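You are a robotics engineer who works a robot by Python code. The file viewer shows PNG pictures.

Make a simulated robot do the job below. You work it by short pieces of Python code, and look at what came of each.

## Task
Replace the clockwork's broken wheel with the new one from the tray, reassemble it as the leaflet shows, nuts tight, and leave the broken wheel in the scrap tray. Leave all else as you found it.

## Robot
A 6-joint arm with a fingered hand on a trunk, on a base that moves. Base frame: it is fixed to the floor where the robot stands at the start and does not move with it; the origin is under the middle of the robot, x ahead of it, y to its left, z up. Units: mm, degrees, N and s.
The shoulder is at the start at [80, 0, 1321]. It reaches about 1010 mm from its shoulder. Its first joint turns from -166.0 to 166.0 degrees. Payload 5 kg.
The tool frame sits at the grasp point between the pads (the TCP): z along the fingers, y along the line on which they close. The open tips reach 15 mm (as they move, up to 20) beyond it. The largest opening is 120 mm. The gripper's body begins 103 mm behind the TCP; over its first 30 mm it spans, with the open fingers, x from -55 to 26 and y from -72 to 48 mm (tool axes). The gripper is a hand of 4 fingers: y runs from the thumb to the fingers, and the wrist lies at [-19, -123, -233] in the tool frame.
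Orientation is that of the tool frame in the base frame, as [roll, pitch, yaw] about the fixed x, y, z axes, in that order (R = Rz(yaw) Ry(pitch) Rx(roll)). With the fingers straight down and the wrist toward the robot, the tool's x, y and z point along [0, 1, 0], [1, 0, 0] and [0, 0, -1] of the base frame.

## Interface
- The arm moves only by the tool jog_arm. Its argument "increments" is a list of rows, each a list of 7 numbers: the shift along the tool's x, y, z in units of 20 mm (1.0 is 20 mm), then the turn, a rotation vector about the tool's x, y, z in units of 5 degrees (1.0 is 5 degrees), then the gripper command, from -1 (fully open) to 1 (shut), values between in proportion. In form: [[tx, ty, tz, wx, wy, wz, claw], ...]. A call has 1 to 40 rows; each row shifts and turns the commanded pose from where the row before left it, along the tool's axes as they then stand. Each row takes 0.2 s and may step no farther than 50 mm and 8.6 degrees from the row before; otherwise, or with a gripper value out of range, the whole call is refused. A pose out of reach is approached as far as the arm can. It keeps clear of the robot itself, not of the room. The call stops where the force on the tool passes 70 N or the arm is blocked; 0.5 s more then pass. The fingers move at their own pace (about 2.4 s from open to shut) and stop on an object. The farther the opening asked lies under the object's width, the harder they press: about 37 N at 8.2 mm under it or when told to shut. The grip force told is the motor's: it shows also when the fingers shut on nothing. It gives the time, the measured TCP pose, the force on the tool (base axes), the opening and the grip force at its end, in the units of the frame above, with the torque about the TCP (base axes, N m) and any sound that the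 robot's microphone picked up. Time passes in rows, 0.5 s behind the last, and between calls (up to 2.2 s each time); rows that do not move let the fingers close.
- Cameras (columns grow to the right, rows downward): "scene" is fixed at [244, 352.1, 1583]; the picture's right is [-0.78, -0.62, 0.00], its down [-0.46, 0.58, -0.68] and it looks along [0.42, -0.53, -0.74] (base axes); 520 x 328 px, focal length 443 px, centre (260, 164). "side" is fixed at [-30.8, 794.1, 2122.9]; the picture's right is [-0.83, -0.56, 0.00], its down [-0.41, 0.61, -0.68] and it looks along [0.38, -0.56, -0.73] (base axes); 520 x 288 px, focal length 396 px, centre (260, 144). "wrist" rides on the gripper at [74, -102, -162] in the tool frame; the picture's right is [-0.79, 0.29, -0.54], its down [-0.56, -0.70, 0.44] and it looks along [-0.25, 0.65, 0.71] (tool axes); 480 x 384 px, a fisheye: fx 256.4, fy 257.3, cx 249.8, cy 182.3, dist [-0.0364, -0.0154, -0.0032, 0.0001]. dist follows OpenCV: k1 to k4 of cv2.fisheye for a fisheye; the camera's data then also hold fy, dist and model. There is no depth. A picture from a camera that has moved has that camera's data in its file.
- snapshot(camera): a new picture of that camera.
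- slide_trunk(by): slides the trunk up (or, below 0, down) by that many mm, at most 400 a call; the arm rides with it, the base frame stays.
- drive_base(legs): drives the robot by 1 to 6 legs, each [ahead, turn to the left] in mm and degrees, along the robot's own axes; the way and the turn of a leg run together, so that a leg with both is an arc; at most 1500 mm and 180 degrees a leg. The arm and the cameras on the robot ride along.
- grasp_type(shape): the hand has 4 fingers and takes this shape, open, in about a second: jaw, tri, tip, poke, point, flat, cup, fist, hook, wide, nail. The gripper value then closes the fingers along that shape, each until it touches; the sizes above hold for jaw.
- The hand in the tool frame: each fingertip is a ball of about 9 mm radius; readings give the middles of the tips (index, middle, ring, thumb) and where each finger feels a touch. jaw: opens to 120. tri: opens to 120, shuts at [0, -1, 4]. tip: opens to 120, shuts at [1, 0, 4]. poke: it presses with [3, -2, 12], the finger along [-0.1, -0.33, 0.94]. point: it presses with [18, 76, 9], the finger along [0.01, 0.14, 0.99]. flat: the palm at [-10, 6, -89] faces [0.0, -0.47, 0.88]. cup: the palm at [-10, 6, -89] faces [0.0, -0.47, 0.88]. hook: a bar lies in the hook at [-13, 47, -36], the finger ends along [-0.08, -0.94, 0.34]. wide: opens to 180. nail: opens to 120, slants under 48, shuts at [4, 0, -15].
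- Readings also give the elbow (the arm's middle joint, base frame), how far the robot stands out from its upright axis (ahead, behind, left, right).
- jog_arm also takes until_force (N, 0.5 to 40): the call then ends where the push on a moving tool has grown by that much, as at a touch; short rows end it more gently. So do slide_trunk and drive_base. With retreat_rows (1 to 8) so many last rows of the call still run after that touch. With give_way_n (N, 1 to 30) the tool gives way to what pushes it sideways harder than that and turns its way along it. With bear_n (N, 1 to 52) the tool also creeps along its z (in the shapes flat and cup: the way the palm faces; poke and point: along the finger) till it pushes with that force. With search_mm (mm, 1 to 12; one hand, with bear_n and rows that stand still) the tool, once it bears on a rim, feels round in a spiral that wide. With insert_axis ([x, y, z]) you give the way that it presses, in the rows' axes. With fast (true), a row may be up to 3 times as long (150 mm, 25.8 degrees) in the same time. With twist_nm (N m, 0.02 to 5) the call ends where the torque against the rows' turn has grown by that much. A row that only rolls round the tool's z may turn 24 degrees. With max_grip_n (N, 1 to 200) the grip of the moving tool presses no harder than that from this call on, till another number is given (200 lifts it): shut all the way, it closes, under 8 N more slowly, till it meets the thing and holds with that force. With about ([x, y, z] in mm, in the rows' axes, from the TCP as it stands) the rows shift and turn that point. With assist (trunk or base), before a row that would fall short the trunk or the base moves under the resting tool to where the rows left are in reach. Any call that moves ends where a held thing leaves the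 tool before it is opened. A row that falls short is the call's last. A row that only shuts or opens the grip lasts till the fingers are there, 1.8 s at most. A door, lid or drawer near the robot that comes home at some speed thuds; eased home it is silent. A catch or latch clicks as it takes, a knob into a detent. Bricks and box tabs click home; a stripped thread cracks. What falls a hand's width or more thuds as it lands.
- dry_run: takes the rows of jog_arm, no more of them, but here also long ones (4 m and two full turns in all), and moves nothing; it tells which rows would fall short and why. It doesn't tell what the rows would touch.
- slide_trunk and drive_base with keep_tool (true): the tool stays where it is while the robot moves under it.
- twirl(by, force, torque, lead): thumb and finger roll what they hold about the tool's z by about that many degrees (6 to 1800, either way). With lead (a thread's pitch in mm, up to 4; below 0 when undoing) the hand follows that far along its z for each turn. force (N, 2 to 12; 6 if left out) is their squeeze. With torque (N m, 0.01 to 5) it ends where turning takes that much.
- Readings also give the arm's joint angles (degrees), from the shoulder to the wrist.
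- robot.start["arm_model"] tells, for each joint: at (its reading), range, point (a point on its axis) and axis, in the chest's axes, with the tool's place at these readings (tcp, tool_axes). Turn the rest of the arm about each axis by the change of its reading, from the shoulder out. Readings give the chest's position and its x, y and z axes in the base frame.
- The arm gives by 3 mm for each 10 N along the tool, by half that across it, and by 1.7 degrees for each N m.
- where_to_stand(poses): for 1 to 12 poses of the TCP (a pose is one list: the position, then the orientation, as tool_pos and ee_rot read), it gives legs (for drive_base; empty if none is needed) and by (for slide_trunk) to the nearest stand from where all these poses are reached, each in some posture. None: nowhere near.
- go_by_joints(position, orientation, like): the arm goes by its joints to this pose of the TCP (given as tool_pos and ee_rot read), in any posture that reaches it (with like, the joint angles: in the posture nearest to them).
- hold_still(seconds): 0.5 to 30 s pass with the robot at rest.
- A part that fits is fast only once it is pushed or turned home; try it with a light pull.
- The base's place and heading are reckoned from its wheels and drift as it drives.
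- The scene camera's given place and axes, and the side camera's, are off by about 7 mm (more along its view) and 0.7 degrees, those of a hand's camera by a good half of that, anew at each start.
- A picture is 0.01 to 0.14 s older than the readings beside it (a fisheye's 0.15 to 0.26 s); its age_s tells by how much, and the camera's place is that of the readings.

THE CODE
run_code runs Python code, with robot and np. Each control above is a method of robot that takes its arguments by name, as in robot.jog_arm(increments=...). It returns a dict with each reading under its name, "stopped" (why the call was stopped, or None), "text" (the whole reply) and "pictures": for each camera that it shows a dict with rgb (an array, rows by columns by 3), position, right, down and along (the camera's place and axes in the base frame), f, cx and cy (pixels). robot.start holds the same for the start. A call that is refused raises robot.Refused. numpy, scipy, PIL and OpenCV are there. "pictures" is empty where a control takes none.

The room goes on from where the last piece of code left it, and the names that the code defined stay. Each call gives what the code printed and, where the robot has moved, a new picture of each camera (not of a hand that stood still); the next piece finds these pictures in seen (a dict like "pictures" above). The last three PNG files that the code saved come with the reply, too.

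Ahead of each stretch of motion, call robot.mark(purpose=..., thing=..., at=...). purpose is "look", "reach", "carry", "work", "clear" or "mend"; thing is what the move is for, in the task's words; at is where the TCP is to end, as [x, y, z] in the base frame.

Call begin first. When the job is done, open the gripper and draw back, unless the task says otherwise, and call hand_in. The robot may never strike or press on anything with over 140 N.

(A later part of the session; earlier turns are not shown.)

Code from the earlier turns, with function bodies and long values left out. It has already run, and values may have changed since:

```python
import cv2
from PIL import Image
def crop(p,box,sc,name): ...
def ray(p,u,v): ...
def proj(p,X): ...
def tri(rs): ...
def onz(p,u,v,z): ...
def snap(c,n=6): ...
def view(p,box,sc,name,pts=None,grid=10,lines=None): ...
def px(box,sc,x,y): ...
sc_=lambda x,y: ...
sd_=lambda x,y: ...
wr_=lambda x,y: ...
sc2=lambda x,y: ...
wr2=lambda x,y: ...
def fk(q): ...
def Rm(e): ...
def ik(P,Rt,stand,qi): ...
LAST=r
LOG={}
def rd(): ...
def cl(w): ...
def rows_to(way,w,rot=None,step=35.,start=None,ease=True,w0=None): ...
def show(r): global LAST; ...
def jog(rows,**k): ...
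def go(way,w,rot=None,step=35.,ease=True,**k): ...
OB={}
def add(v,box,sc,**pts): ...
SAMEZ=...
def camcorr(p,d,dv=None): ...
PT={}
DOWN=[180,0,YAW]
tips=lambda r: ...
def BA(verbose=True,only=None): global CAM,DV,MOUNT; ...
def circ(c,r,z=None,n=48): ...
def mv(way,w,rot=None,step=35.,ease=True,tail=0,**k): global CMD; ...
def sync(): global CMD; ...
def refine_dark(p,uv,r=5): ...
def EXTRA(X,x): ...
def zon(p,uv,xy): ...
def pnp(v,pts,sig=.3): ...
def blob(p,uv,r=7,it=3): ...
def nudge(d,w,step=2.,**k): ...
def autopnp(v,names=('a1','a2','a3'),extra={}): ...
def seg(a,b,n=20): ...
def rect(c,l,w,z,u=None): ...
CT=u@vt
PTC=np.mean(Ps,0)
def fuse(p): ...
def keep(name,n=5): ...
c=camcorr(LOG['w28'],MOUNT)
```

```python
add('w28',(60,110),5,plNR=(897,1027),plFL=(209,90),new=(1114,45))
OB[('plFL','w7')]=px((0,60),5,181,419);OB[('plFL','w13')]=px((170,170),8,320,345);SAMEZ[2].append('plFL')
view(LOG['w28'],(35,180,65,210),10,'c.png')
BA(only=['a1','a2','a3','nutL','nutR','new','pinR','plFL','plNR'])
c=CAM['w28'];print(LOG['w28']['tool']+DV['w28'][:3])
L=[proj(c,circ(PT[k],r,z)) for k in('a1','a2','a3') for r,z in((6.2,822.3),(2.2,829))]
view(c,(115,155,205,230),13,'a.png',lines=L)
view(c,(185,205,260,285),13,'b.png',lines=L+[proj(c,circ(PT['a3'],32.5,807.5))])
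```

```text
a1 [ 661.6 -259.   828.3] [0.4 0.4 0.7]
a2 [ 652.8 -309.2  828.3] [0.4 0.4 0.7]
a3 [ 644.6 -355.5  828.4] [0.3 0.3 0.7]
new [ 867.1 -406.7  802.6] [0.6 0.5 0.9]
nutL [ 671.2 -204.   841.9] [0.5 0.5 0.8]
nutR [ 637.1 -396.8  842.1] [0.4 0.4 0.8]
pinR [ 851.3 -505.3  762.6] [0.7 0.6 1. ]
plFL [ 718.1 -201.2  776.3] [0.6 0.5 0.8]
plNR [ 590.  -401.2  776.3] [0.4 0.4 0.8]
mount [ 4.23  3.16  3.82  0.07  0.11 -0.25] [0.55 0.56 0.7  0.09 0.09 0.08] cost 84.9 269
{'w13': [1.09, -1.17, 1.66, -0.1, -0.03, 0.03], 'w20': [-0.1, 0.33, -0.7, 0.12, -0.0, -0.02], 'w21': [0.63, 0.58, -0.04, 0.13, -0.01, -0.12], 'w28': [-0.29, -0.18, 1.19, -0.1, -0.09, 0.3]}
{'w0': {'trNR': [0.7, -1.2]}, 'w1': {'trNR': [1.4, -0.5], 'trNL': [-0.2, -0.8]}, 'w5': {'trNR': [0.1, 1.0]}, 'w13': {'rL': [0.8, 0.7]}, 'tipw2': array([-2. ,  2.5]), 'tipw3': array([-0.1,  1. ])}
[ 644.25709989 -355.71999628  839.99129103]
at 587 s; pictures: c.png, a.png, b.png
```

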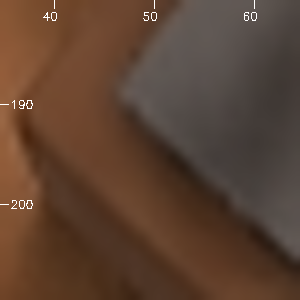

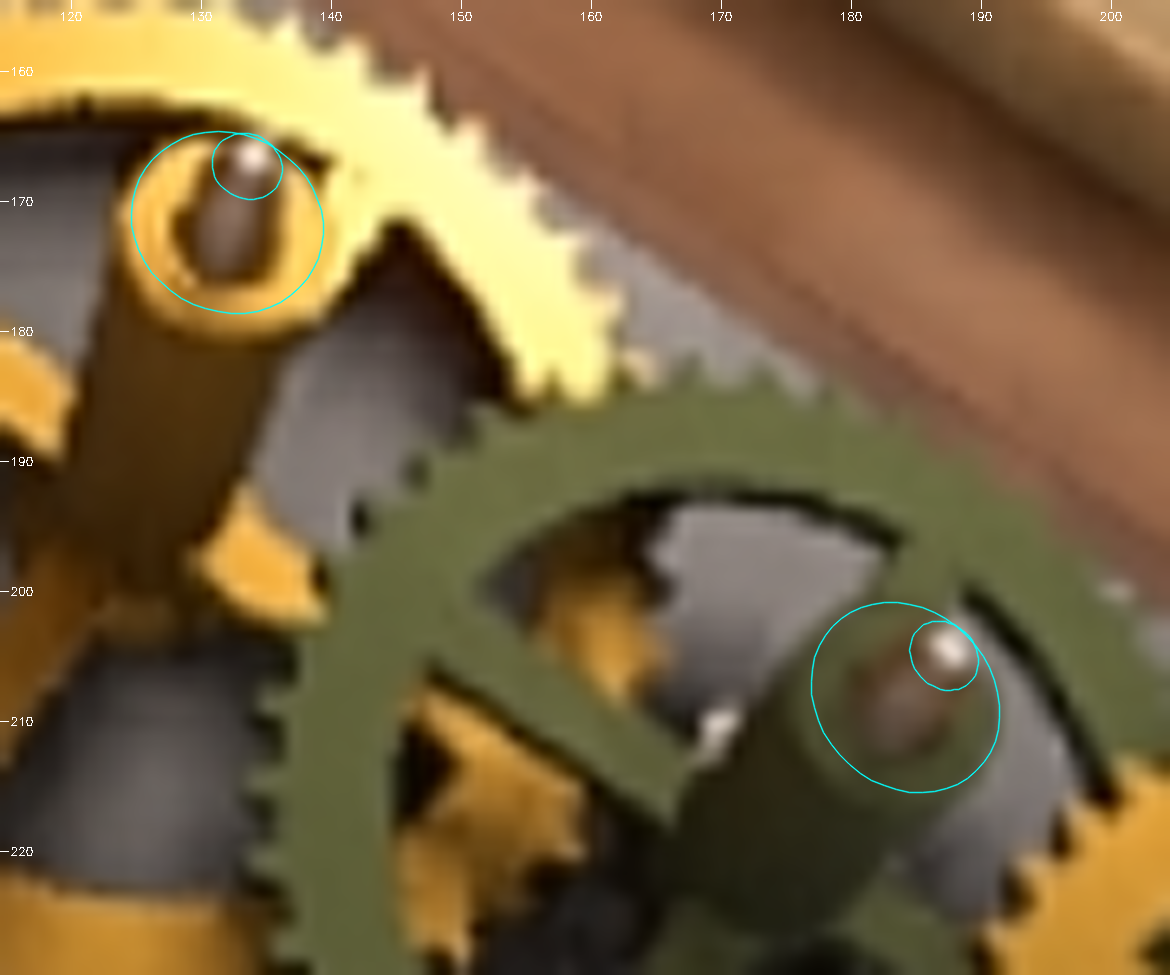

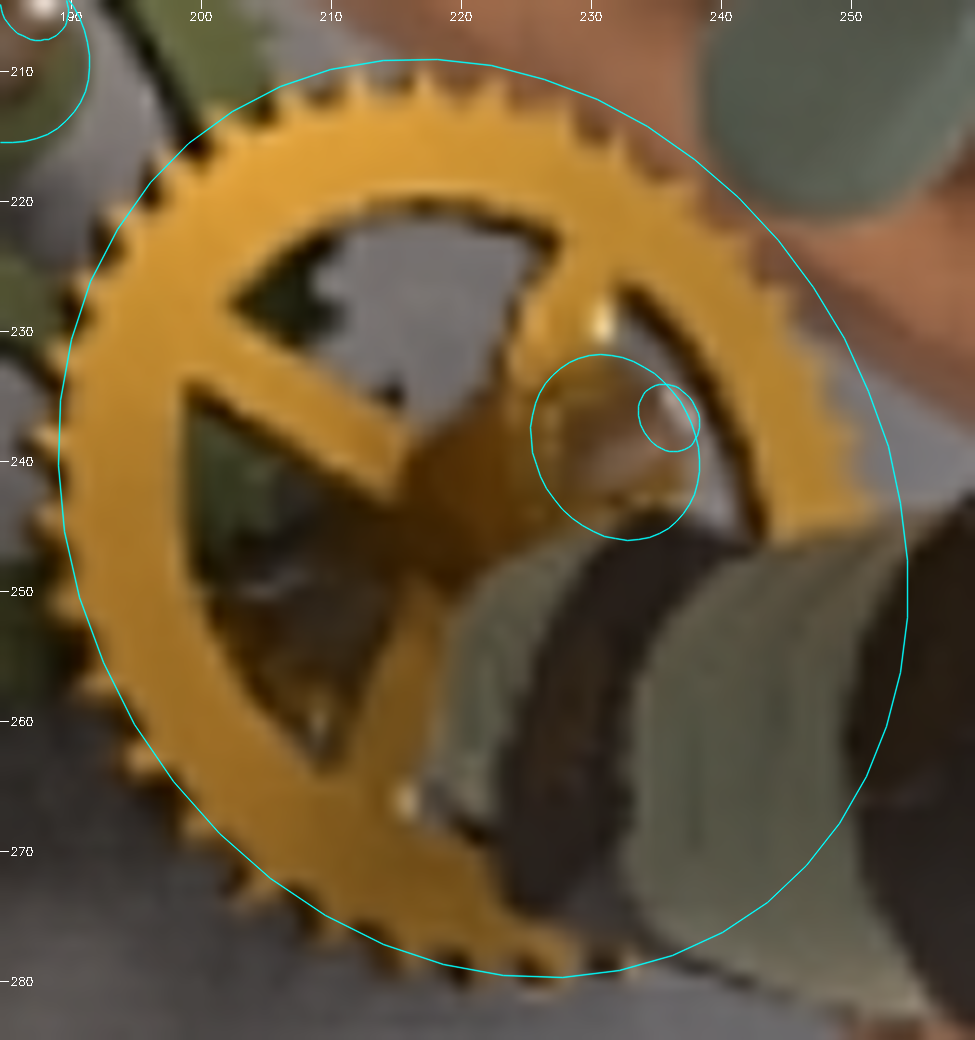

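```python
mv([644.8,-356.6,820.3],24,step=2.5,ease=False,tail=1,until_force=3)
keep('w29');c=camcorr(LOG['w29'],MOUNT);print(LOG['w29']['tool'],LOG['w29']['rot'])
L=[proj(c,circ(PT[k],r,z)) for k in('a1','a2','a3') for r,z in((6.5,821),)]
view(c,(120,140,290,300),7,'a.png',lines=L,pts=proj(c,tips(LAST)[[0,3]]))
```

```text
time: 589.2 | tool_pos: [644.6, -355.2, 820.7] | ee_rot: [179.9, 0.0, 79.7] | wrist_force: [-0.5, -0.8, -0.7] | ft_torque: [0.05, 0.0, -0.01] | width: 23.8 | finger_force: 0.0 | fingertips: [[0.5, 20.9, 5.4], [-10.8, -4.0, -56.2], [-33.4, -7.9, -65.7], [0.1, -22.5, 3.7]] | joint angles: [36.5, 9.2, 0.0, 109.3, 22.2, -88.1, -33.3] | joints allow a turn about the tool's z of: [110.0, -60.0]
   read-cmd [-0.2  1.4  0.4] stopped: None
[ 644.52290531 -354.74572431  820.43101516] [ 1.79899863e+02 -3.57130549e-02  7.97813267e+01]
at 589 s; pictures: scene, wrist, side, a.png
```

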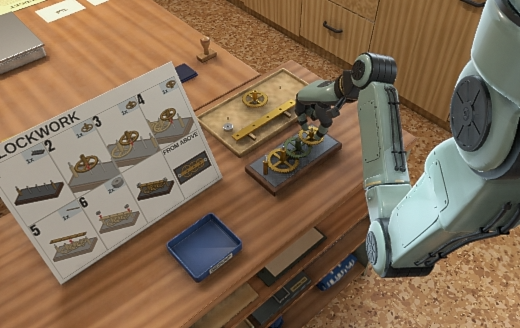

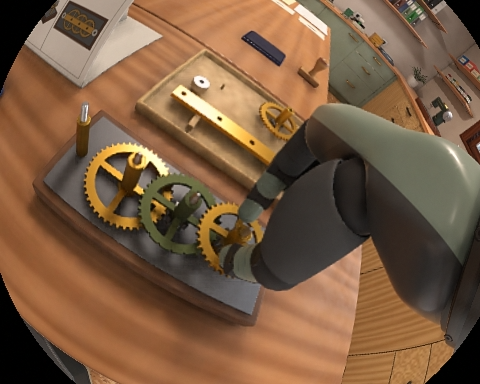

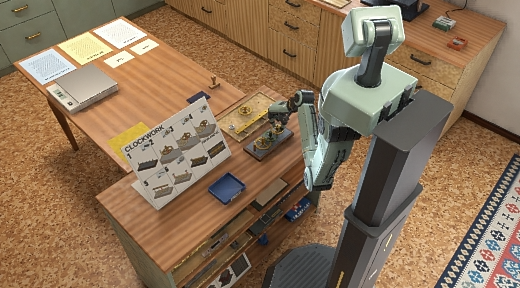

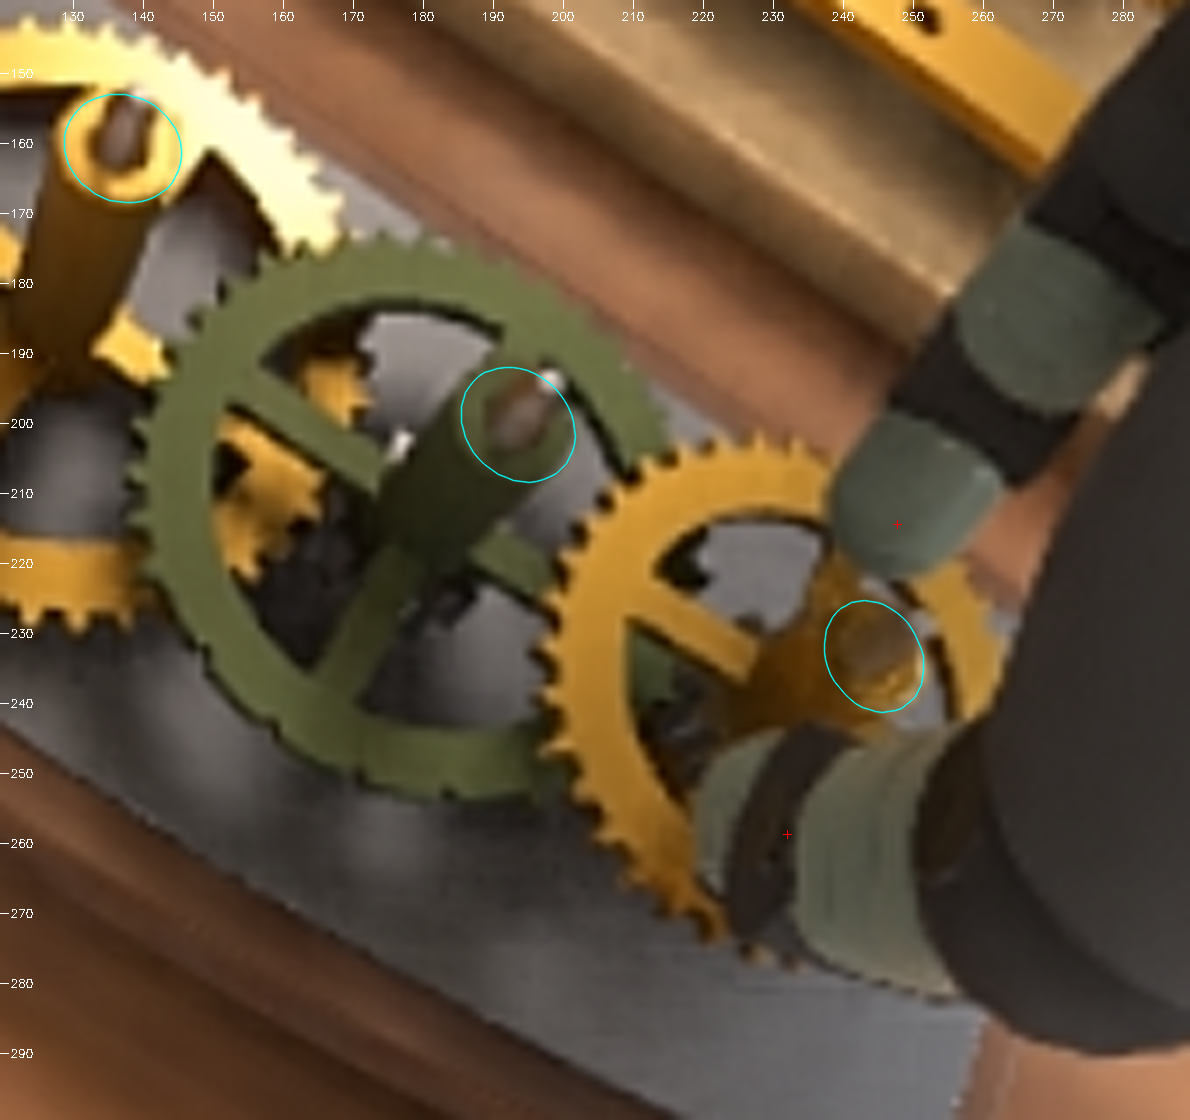

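```python
CMD=[np.array([644.6,-355.2,820.4]),np.array([179.9,0,79.8])]
robot.mark(purpose="work",thing="top wheel",at=[644.6,-356.4,820.4])
rows=rows_to([[644.6,-356.4,820.3]],20,DOWN,step=2,start=CMD,ease=False)+[[0,0,0,0,0,0,1]]*3
jog(rows,max_grip_n=8);CMD=[np.array([644.6,-356.4,820.3]),np.array(DOWN,float)]
keep('w30');c=camcorr(LOG['w30'],MOUNT);print(LOG['w30']['tool'],LOG['w30']['rot'])
L=[proj(c,circ(PT[k],r,z)) for k in('a1','a2','a3') for r,z in((6.5,821),)]
view(c,(120,140,290,300),7,'a.png',lines=L,pts=proj(c,tips(LAST)[[0,3]]))
```

```text
time: 591.3 | tool_pos: [643.9, -355.7, 818.6] | ee_rot: [179.9, -0.1, 80.3] | wrist_force: [-1.3, -0.4, -0.5] | mean force: [0.01, 0.03, 0.15] | ft_torque: [-0.03, 0.01, -0.01] | width: 10.3 | finger_force: 8.2 | fingertips: [[2.7, 12.8, 4.1], [-10.4, -4.1, -66.0], [-33.1, -7.2, -74.8], [-0.2, -14.5, 3.2]] | touch: [[0.4, 7.7, 5.4], -, -, [1.3, -7.2, 3.2]] | joint angles: [36.7, 9.3, 0.0, 109.0, 22.6, -88.2, -34.0] | joints allow a turn about the tool's z of: [110.0, -60.0]
[ 643.81435753 -356.13089248  819.5220224 ] [ 1.79873124e+02 -5.16009873e-02  8.02939315e+01]
at 591 s; pictures: scene, wrist, side, a.png
```

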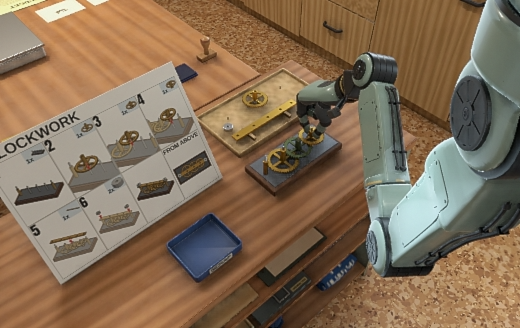

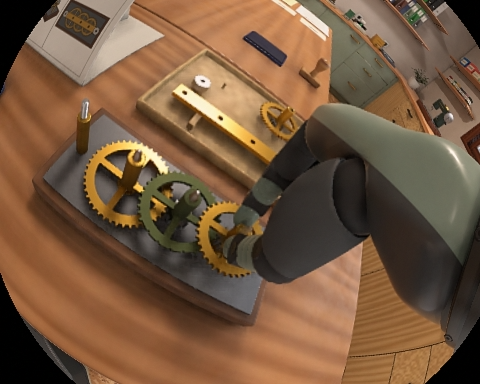

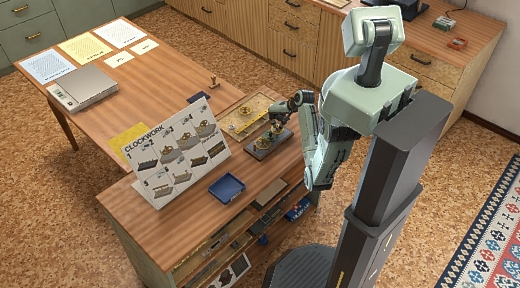

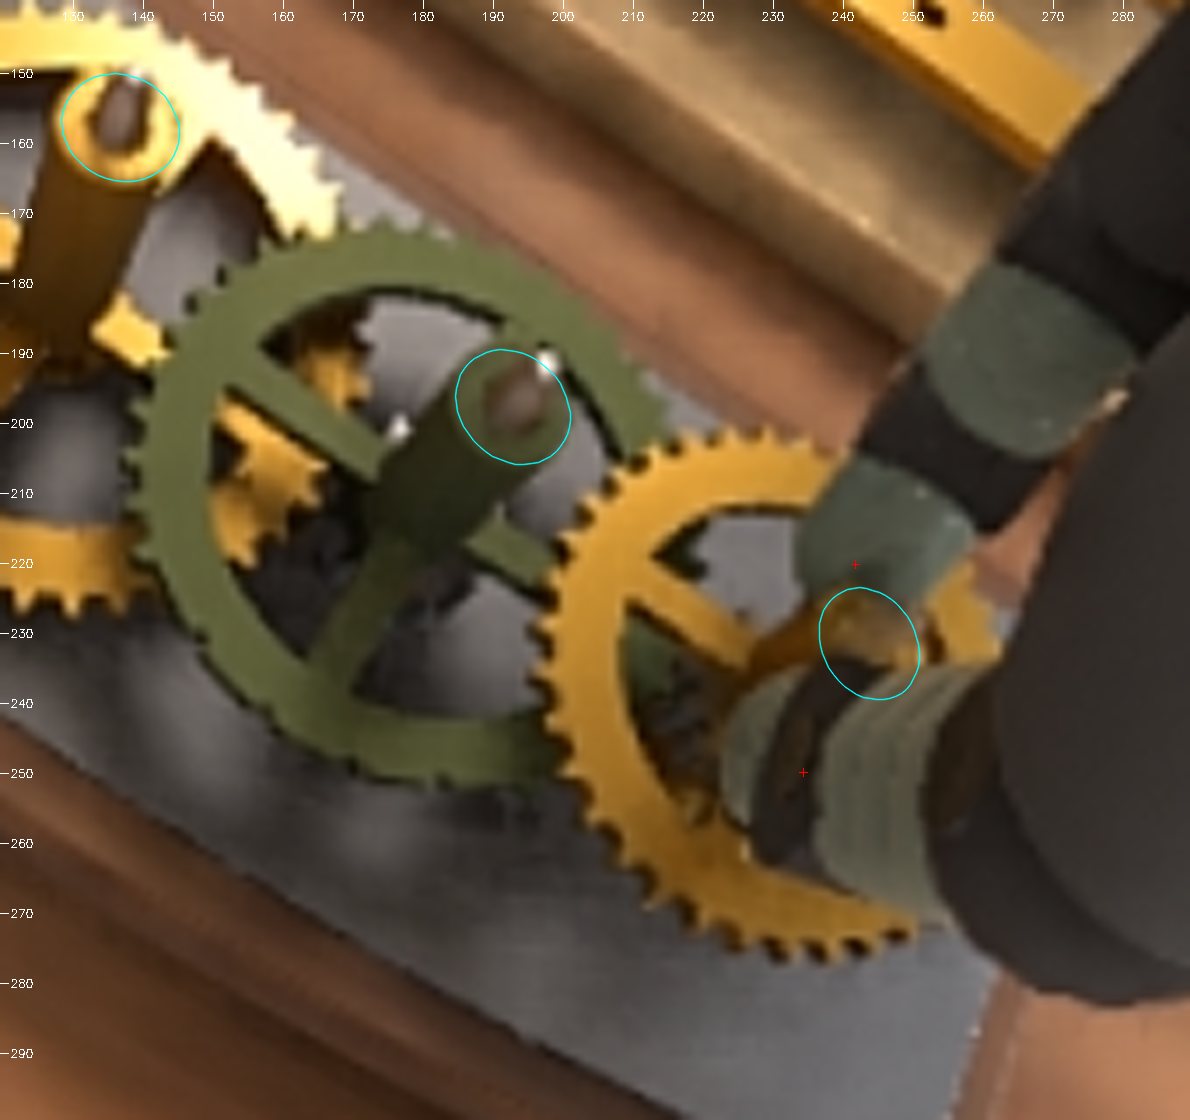

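```python
robot.mark(purpose="carry",thing="top wheel",at=[851,-506,802])
mv([644.8,-356.4,878],0,step=4,ease=False,until_force=5)
keep('w31');c=camcorr(LOG['w31'],MOUNT);print(LOG['w31']['tool'],LOG['w31']['rot'])
view(c,(120,160,290,320),7,'a.png',pts=proj(c,[np.r_[PT[k][:2],829.5] for k in('a1','a2','a3')]))
SC=snap('scene',3);view(SC,(270,70,360,170),10,'b.png')
```

```text
time: 594.7 | tool_pos: [644.0, -356.5, 878.6] | ee_rot: [179.9, -0.1, 80.3] | wrist_force: [0.3, 0.3, -1.3] | ft_torque: [0.0, -0.03, 0.02] | width: 8.6 | finger_force: 8.0 | fingertips: [[1.4, 13.4, 5.4], [-10.7, -3.0, -69.4], [-33.3, -5.8, -77.8], [2.4, -14.0, 4.1]] | touch: [[0.7, 6.8, 5.0], -, -, [2.3, -7.1, 4.7]] | joint angles: [36.7, 13.0, 0.0, 114.7, 22.7, -96.8, -30.4] | joints allow a turn about the tool's z of: [100.0, -50.0]
   read-cmd [-0.8 -0.1  0.6] stopped: None
[ 644.21203028 -356.46074395  877.9160441 ] [ 1.79857940e+02 -3.82764423e-02  8.02377152e+01]
at 595 s; pictures: scene, wrist, side, a.png, b.png
```

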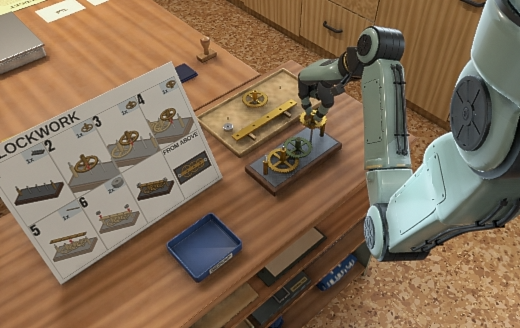

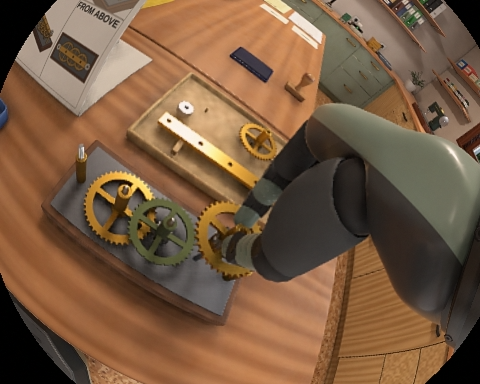

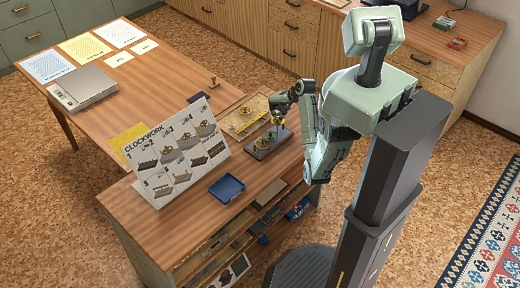

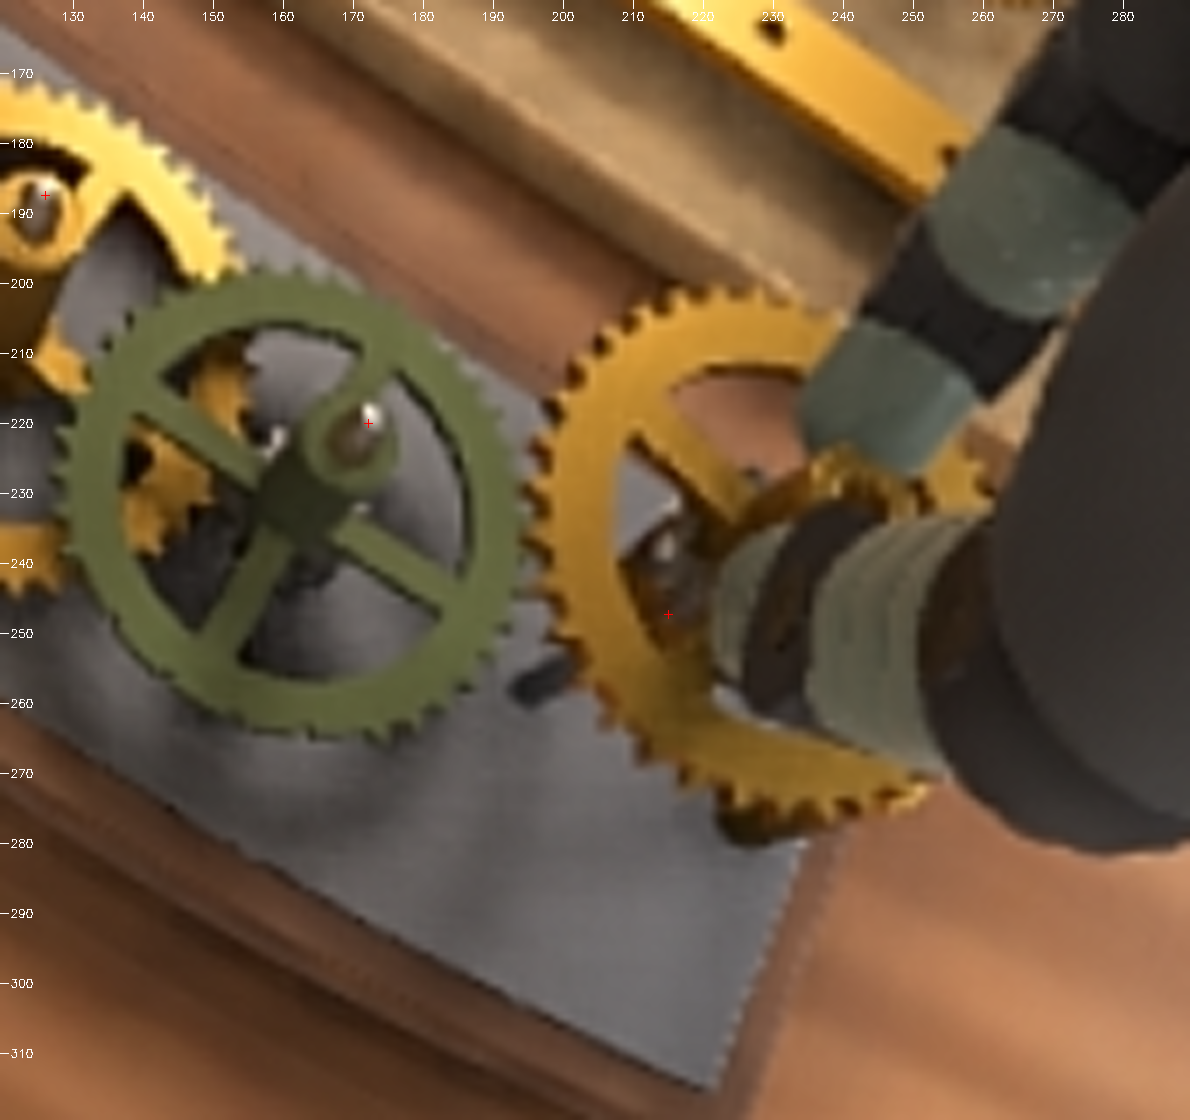

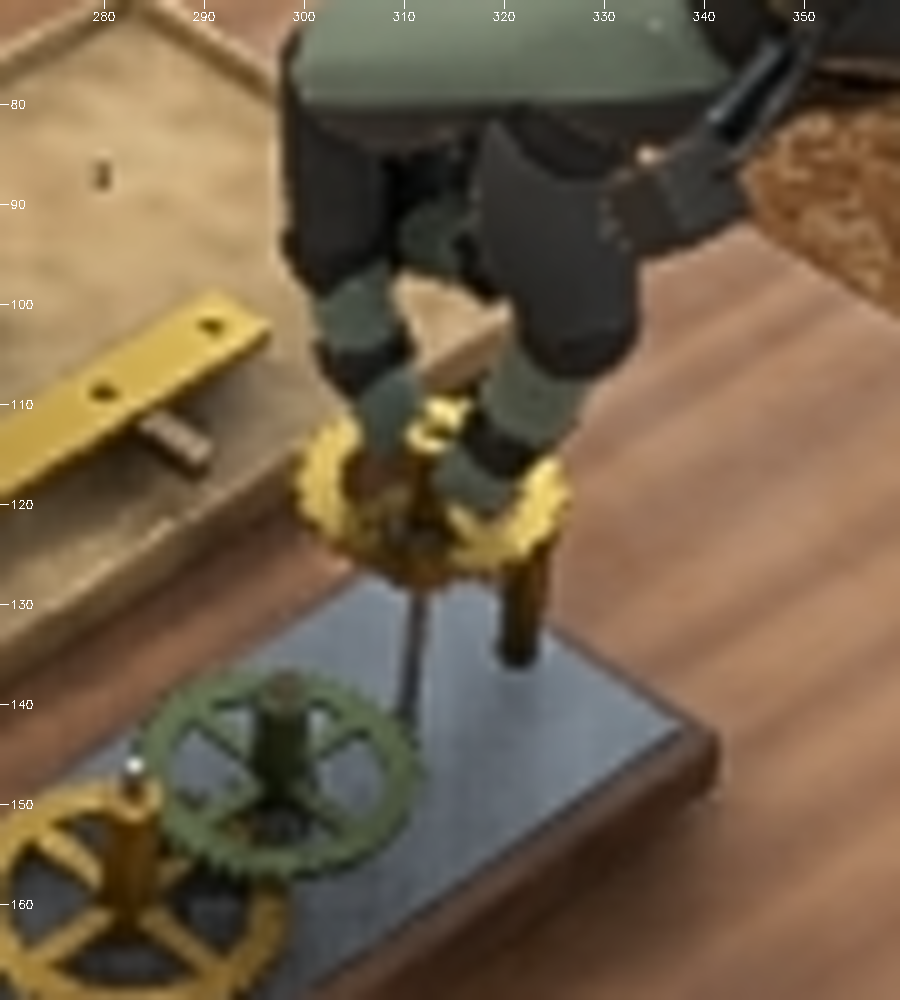

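```python
from scipy.ndimage import map_coordinates,gaussian_filter
def unwarp(c,ctr,R=np.eye(3),half=45,res=.1):
    a=np.arange(-half,half,res);X,Y=np.meshgrid(a,-a)
    P=np.array(ctr)+np.stack([X.ravel(),Y.ravel(),0*X.ravel()],1)@R.T;uv=proj(c,P).reshape(*X.shape,2).astype(np.float32)
    return cv2.remap(c['rgb'],uv[...,0],uv[...,1],cv2.INTER_CUBIC)
def rings(o,rs,half=45,res=.1):
    for r in rs: cv2.circle(o,(int(half/res),int(half/res)),int(r/res),(0,255,255),1,cv2.LINE_AA)
    return o
Image.fromarray(rings(unwarp(CAM['w28'],np.r_[PT['a3'][:2],805]),[10,20,30])).save('a.png')
Image.fromarray(rings(unwarp(CAM['w12'],np.r_[PT['new'][:2],777.5]),[10,20,30,35])).save('b.png')
Image.fromarray(rings(unwarp(CAM['w28'],np.r_[PT['a1'][:2],786]),[10,20,30,40])).save('c.png')
```

```text
at 595 s; pictures: a.png, b.png, c.png
```

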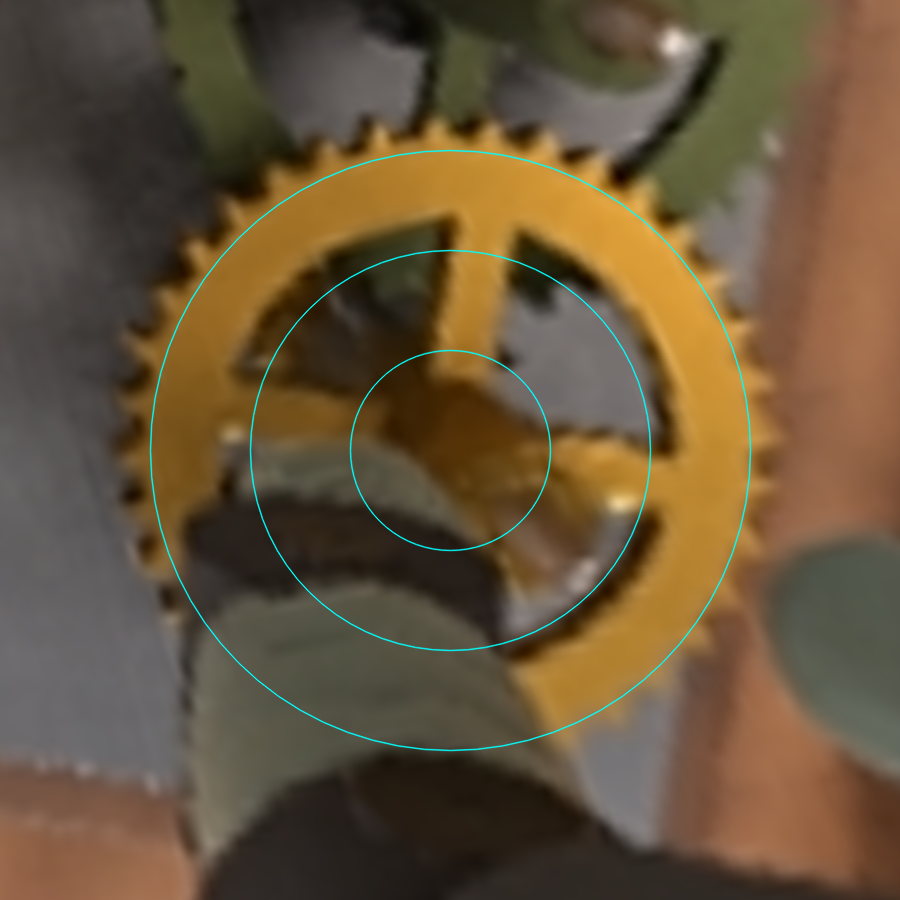

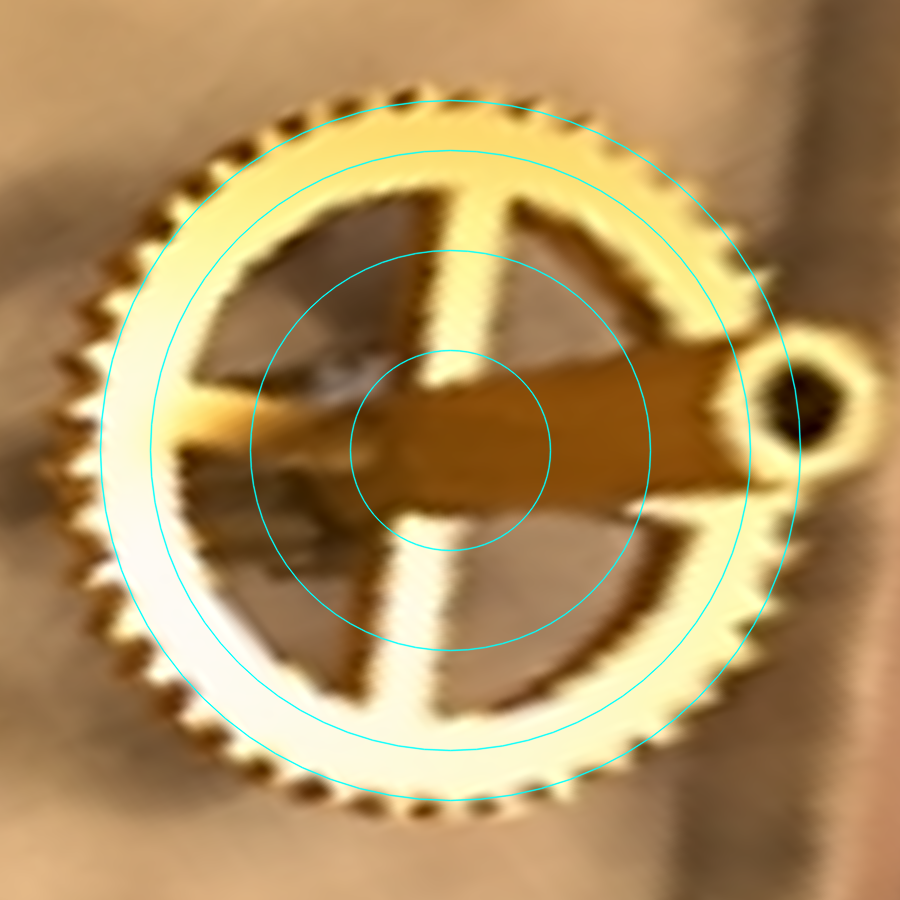

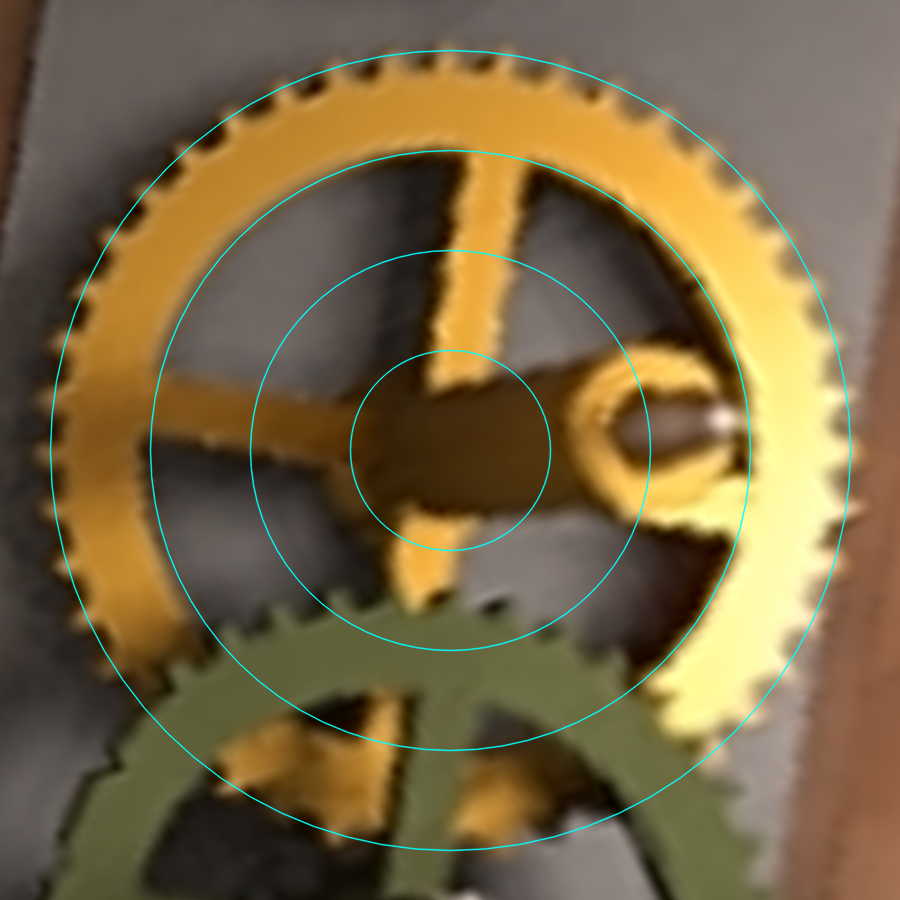

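```python
def toolcam(v):
    p=dict(LOG[v]);p['position']=PTC.copy();p['right'],p['down'],p['along']=CT.T;return camcorr(p,MOUNT)
def rimpts(c,ctr,R,rin,rout,angs,pitch=10.,ch='gb'):
    """edge points of the rim's top face, as pixels; c in any frame"""
    im=c['rgb'].astype(float);g=im[...,1]-im[...,2] if ch=='gb' else im[...,:2].mean(2)
    rs=np.arange(rin-4.5,rout+5,.1);out=[]
    for a in angs:
        A=np.radians(a+np.linspace(-pitch/2,pitch/2,13)[:-1]+pitch/24)
        P=np.array(ctr)+np.stack([np.outer(np.cos(A),rs).ravel(),np.outer(np.sin(A),rs).ravel(),np.zeros(A.size*rs.size)],1)@R.T
        uv=proj(c,P);pr=map_coordinates(g,[uv[:,1],uv[:,0]],order=3).reshape(A.size,-1).mean(0)
        mid=(rs>rin+2.5)&(rs<rout-3.5);top=np.median(pr[mid]);i0=np.where(mid)[0][mid.sum()//2];res=[]
        for dr in(-1,1):
            sl=pr[i0::dr];r_=rs[i0::dr];lo_=sl.min();th=top-.35*(top-max(lo_,.3*top))
            j=np.argmax(sl<th)
            res.append(np.nan if (j==0 or lo_>.75*top) else np.interp(th,[sl[j],sl[j-1]],[r_[j],r_[j-1]]))
        out.append(res)
    return np.array(out)
c30=toolcam('w30');c31=toolcam('w31')
Rt=Rm(LOG['w30']['rot']);ctr=Rt.T@(np.r_[PT['a3'][:2],805]-LOG['w30']['tool']);print(ctr)
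angs=np.arange(-180,180,10.)
A=rimpts(c30,ctr,np.eye(3),23,32,angs);B=rimpts(c31,ctr,np.eye(3),23,32,angs)
for a,x,y in zip(angs,A,B): print(a,x.round(1),y.round(1),(y-x).round(2))
Image.fromarray(rings(unwarp(c30,ctr),[23,33])).save('a.png');Image.fromarray(rings(unwarp(c31,ctr),[23,33])).save('b.png')
```

```text
[ 0.69612055  0.59350171 14.52400508]
-180.0 [ nan 27.6] [ nan 27.5] [ nan -0.1]
-170.0 [ nan 27.2] [nan nan] [nan nan]
-160.0 [nan nan] [ nan 28.2] [nan nan]
-150.0 [ nan 33.1] [nan nan] [nan nan]
-140.0 [ nan 33.1] [26.5  nan] [nan nan]
-130.0 [26.2 31.7] [25.8 32.8] [-0.43  1.04]
-120.0 [25.4 31. ] [24.5 31.4] [-0.93  0.42]
-110.0 [24.5 31. ] [24.  31.6] [-0.49  0.61]
-100.0 [24.  31.3] [24.1 31.8] [0.11 0.5 ]
-90.0 [21.8 31.3] [24.4 31.9] [2.6  0.52]
-80.0 [22.9 31.1] [23.8 32.3] [0.88 1.2 ]
-70.0 [23.  31.1] [23.6 32.3] [0.63 1.2 ]
-60.0 [23.2 31. ] [23.8 31.9] [0.58 0.9 ]
-50.0 [23.3 30.9] [23.8 31.9] [0.49 1.01]
-40.0 [23.4 31. ] [24.2 31.8] [0.78 0.74]
-30.0 [23.5 31. ] [24.7 31.7] [1.22 0.74]
-20.0 [23.5 30.9] [24.6 31.9] [1.07 0.97]
-10.0 [23.3 31.1] [24.7 31.8] [1.47 0.72]
0.0 [nan 31.] [24.2 31.9] [ nan 0.87]
10.0 [23.5 30.8] [ nan 31.8] [ nan 1.01]
20.0 [23.6 31. ] [24.2 31.8] [0.65 0.81]
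30.0 [23.5 30.9] [23.9 31.7] [0.44 0.79]
40.0 [23.5 30.7] [23.7 31.7] [0.24 1.02]
50.0 [23.4 30.7] [23.3 31.2] [-0.    0.52]
60.0 [23.4 30.8] [23.1 30.8] [-0.26 -0.02]
70.0 [24.1 30.7] [23.7 30.4] [-0.37 -0.37]
80.0 [26.1  nan] [25.7  nan] [-0.48   nan]
90.0 [ nan 33.6] [ nan 33.9] [nan 0.2]
100.0 [ nan 34.6] [ nan 34.9] [ nan 0.27]
110.0 [ nan 35.6] [ nan 34.7] [  nan -0.88]
120.0 [24.  31.6] [24.5 29.4] [ 0.51 -2.26]
130.0 [23.5 30.1] [22.3 29.4] [-1.17 -0.67]
140.0 [23.5 30.1] [22.3 29.1] [-1.24 -0.94]
150.0 [ nan 28.3] [ nan 28.5] [ nan 0.14]
160.0 [ nan 28.6] [ nan 27.9] [  nan -0.68]
170.0 [ nan 28.3] [ nan 27.3] [  nan -0.99]
at 595 s; pictures: a.png, b.png
```

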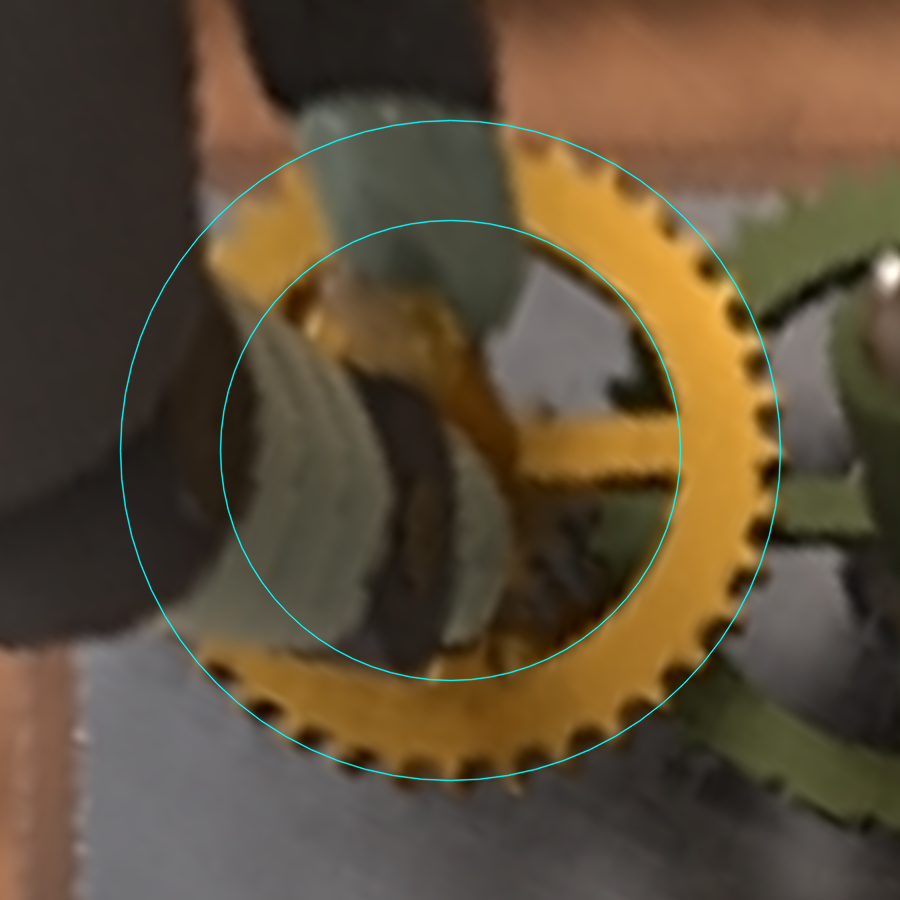

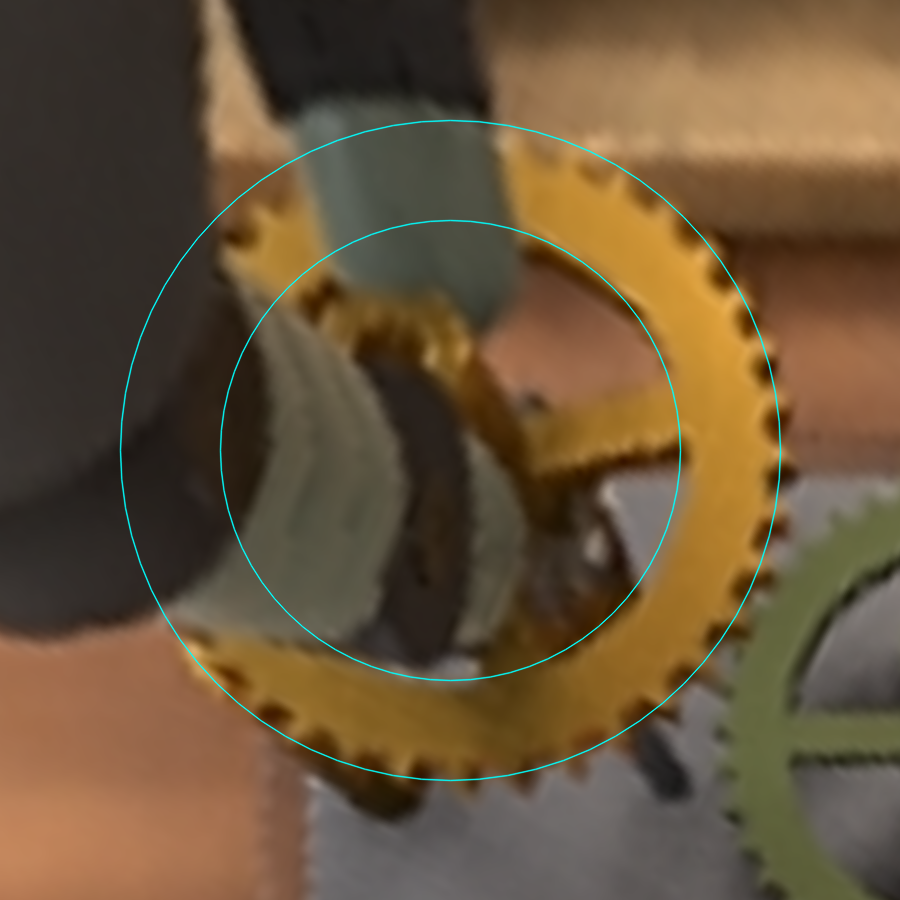

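```python
mv([[652,-360,884],[740,-425,872],[825,-488,850],[851,-506.5,836],[851,-506.5,826]],0,step=25,tail=1)
keep('w32');c=camcorr(LOG['w32'],MOUNT);print(LOG['w32']['tool'],LOG['w32']['rot'])
view(c,(40,130,300,384),4,'a.png',pts=proj(c,list(PT.values())))
view(c,(180,190,280,290),10,'b.png',lines=[proj(c,circ(PT['pinR'],1.9,z)) for z in(759,768)])
```

```text
time: 597.8 | tool_pos: [853.3, -507.7, 824.3] | ee_rot: [179.9, -0.2, 80.3] | wrist_force: [-0.8, 0.5, -1.9] | ft_torque: [-0.04, -0.03, 0.0] | width: 9.0 | finger_force: 8.2 | fingertips: [[1.4, 13.4, 5.4], [-10.7, -3.0, -69.4], [-33.3, -5.8, -77.8], [0.6, -13.2, 3.0]] | touch: [[1.8, 7.1, 4.7], -, -, [0.7, -6.3, 3.4]] | joint angles: [31.7, 49.3, 0.0, 42.7, 22.8, -62.1, -39.8] | joints allow a turn about the tool's z of: [90.0, -10.0]
   read-cmd [ 2.3 -1.2 -1.7] stopped: None
[ 852.07827765 -507.26472522  824.41654164] [ 1.79881504e+02 -1.33280022e-01  8.02441107e+01]
at 598 s; pictures: scene, wrist, side, a.png, b.png
```

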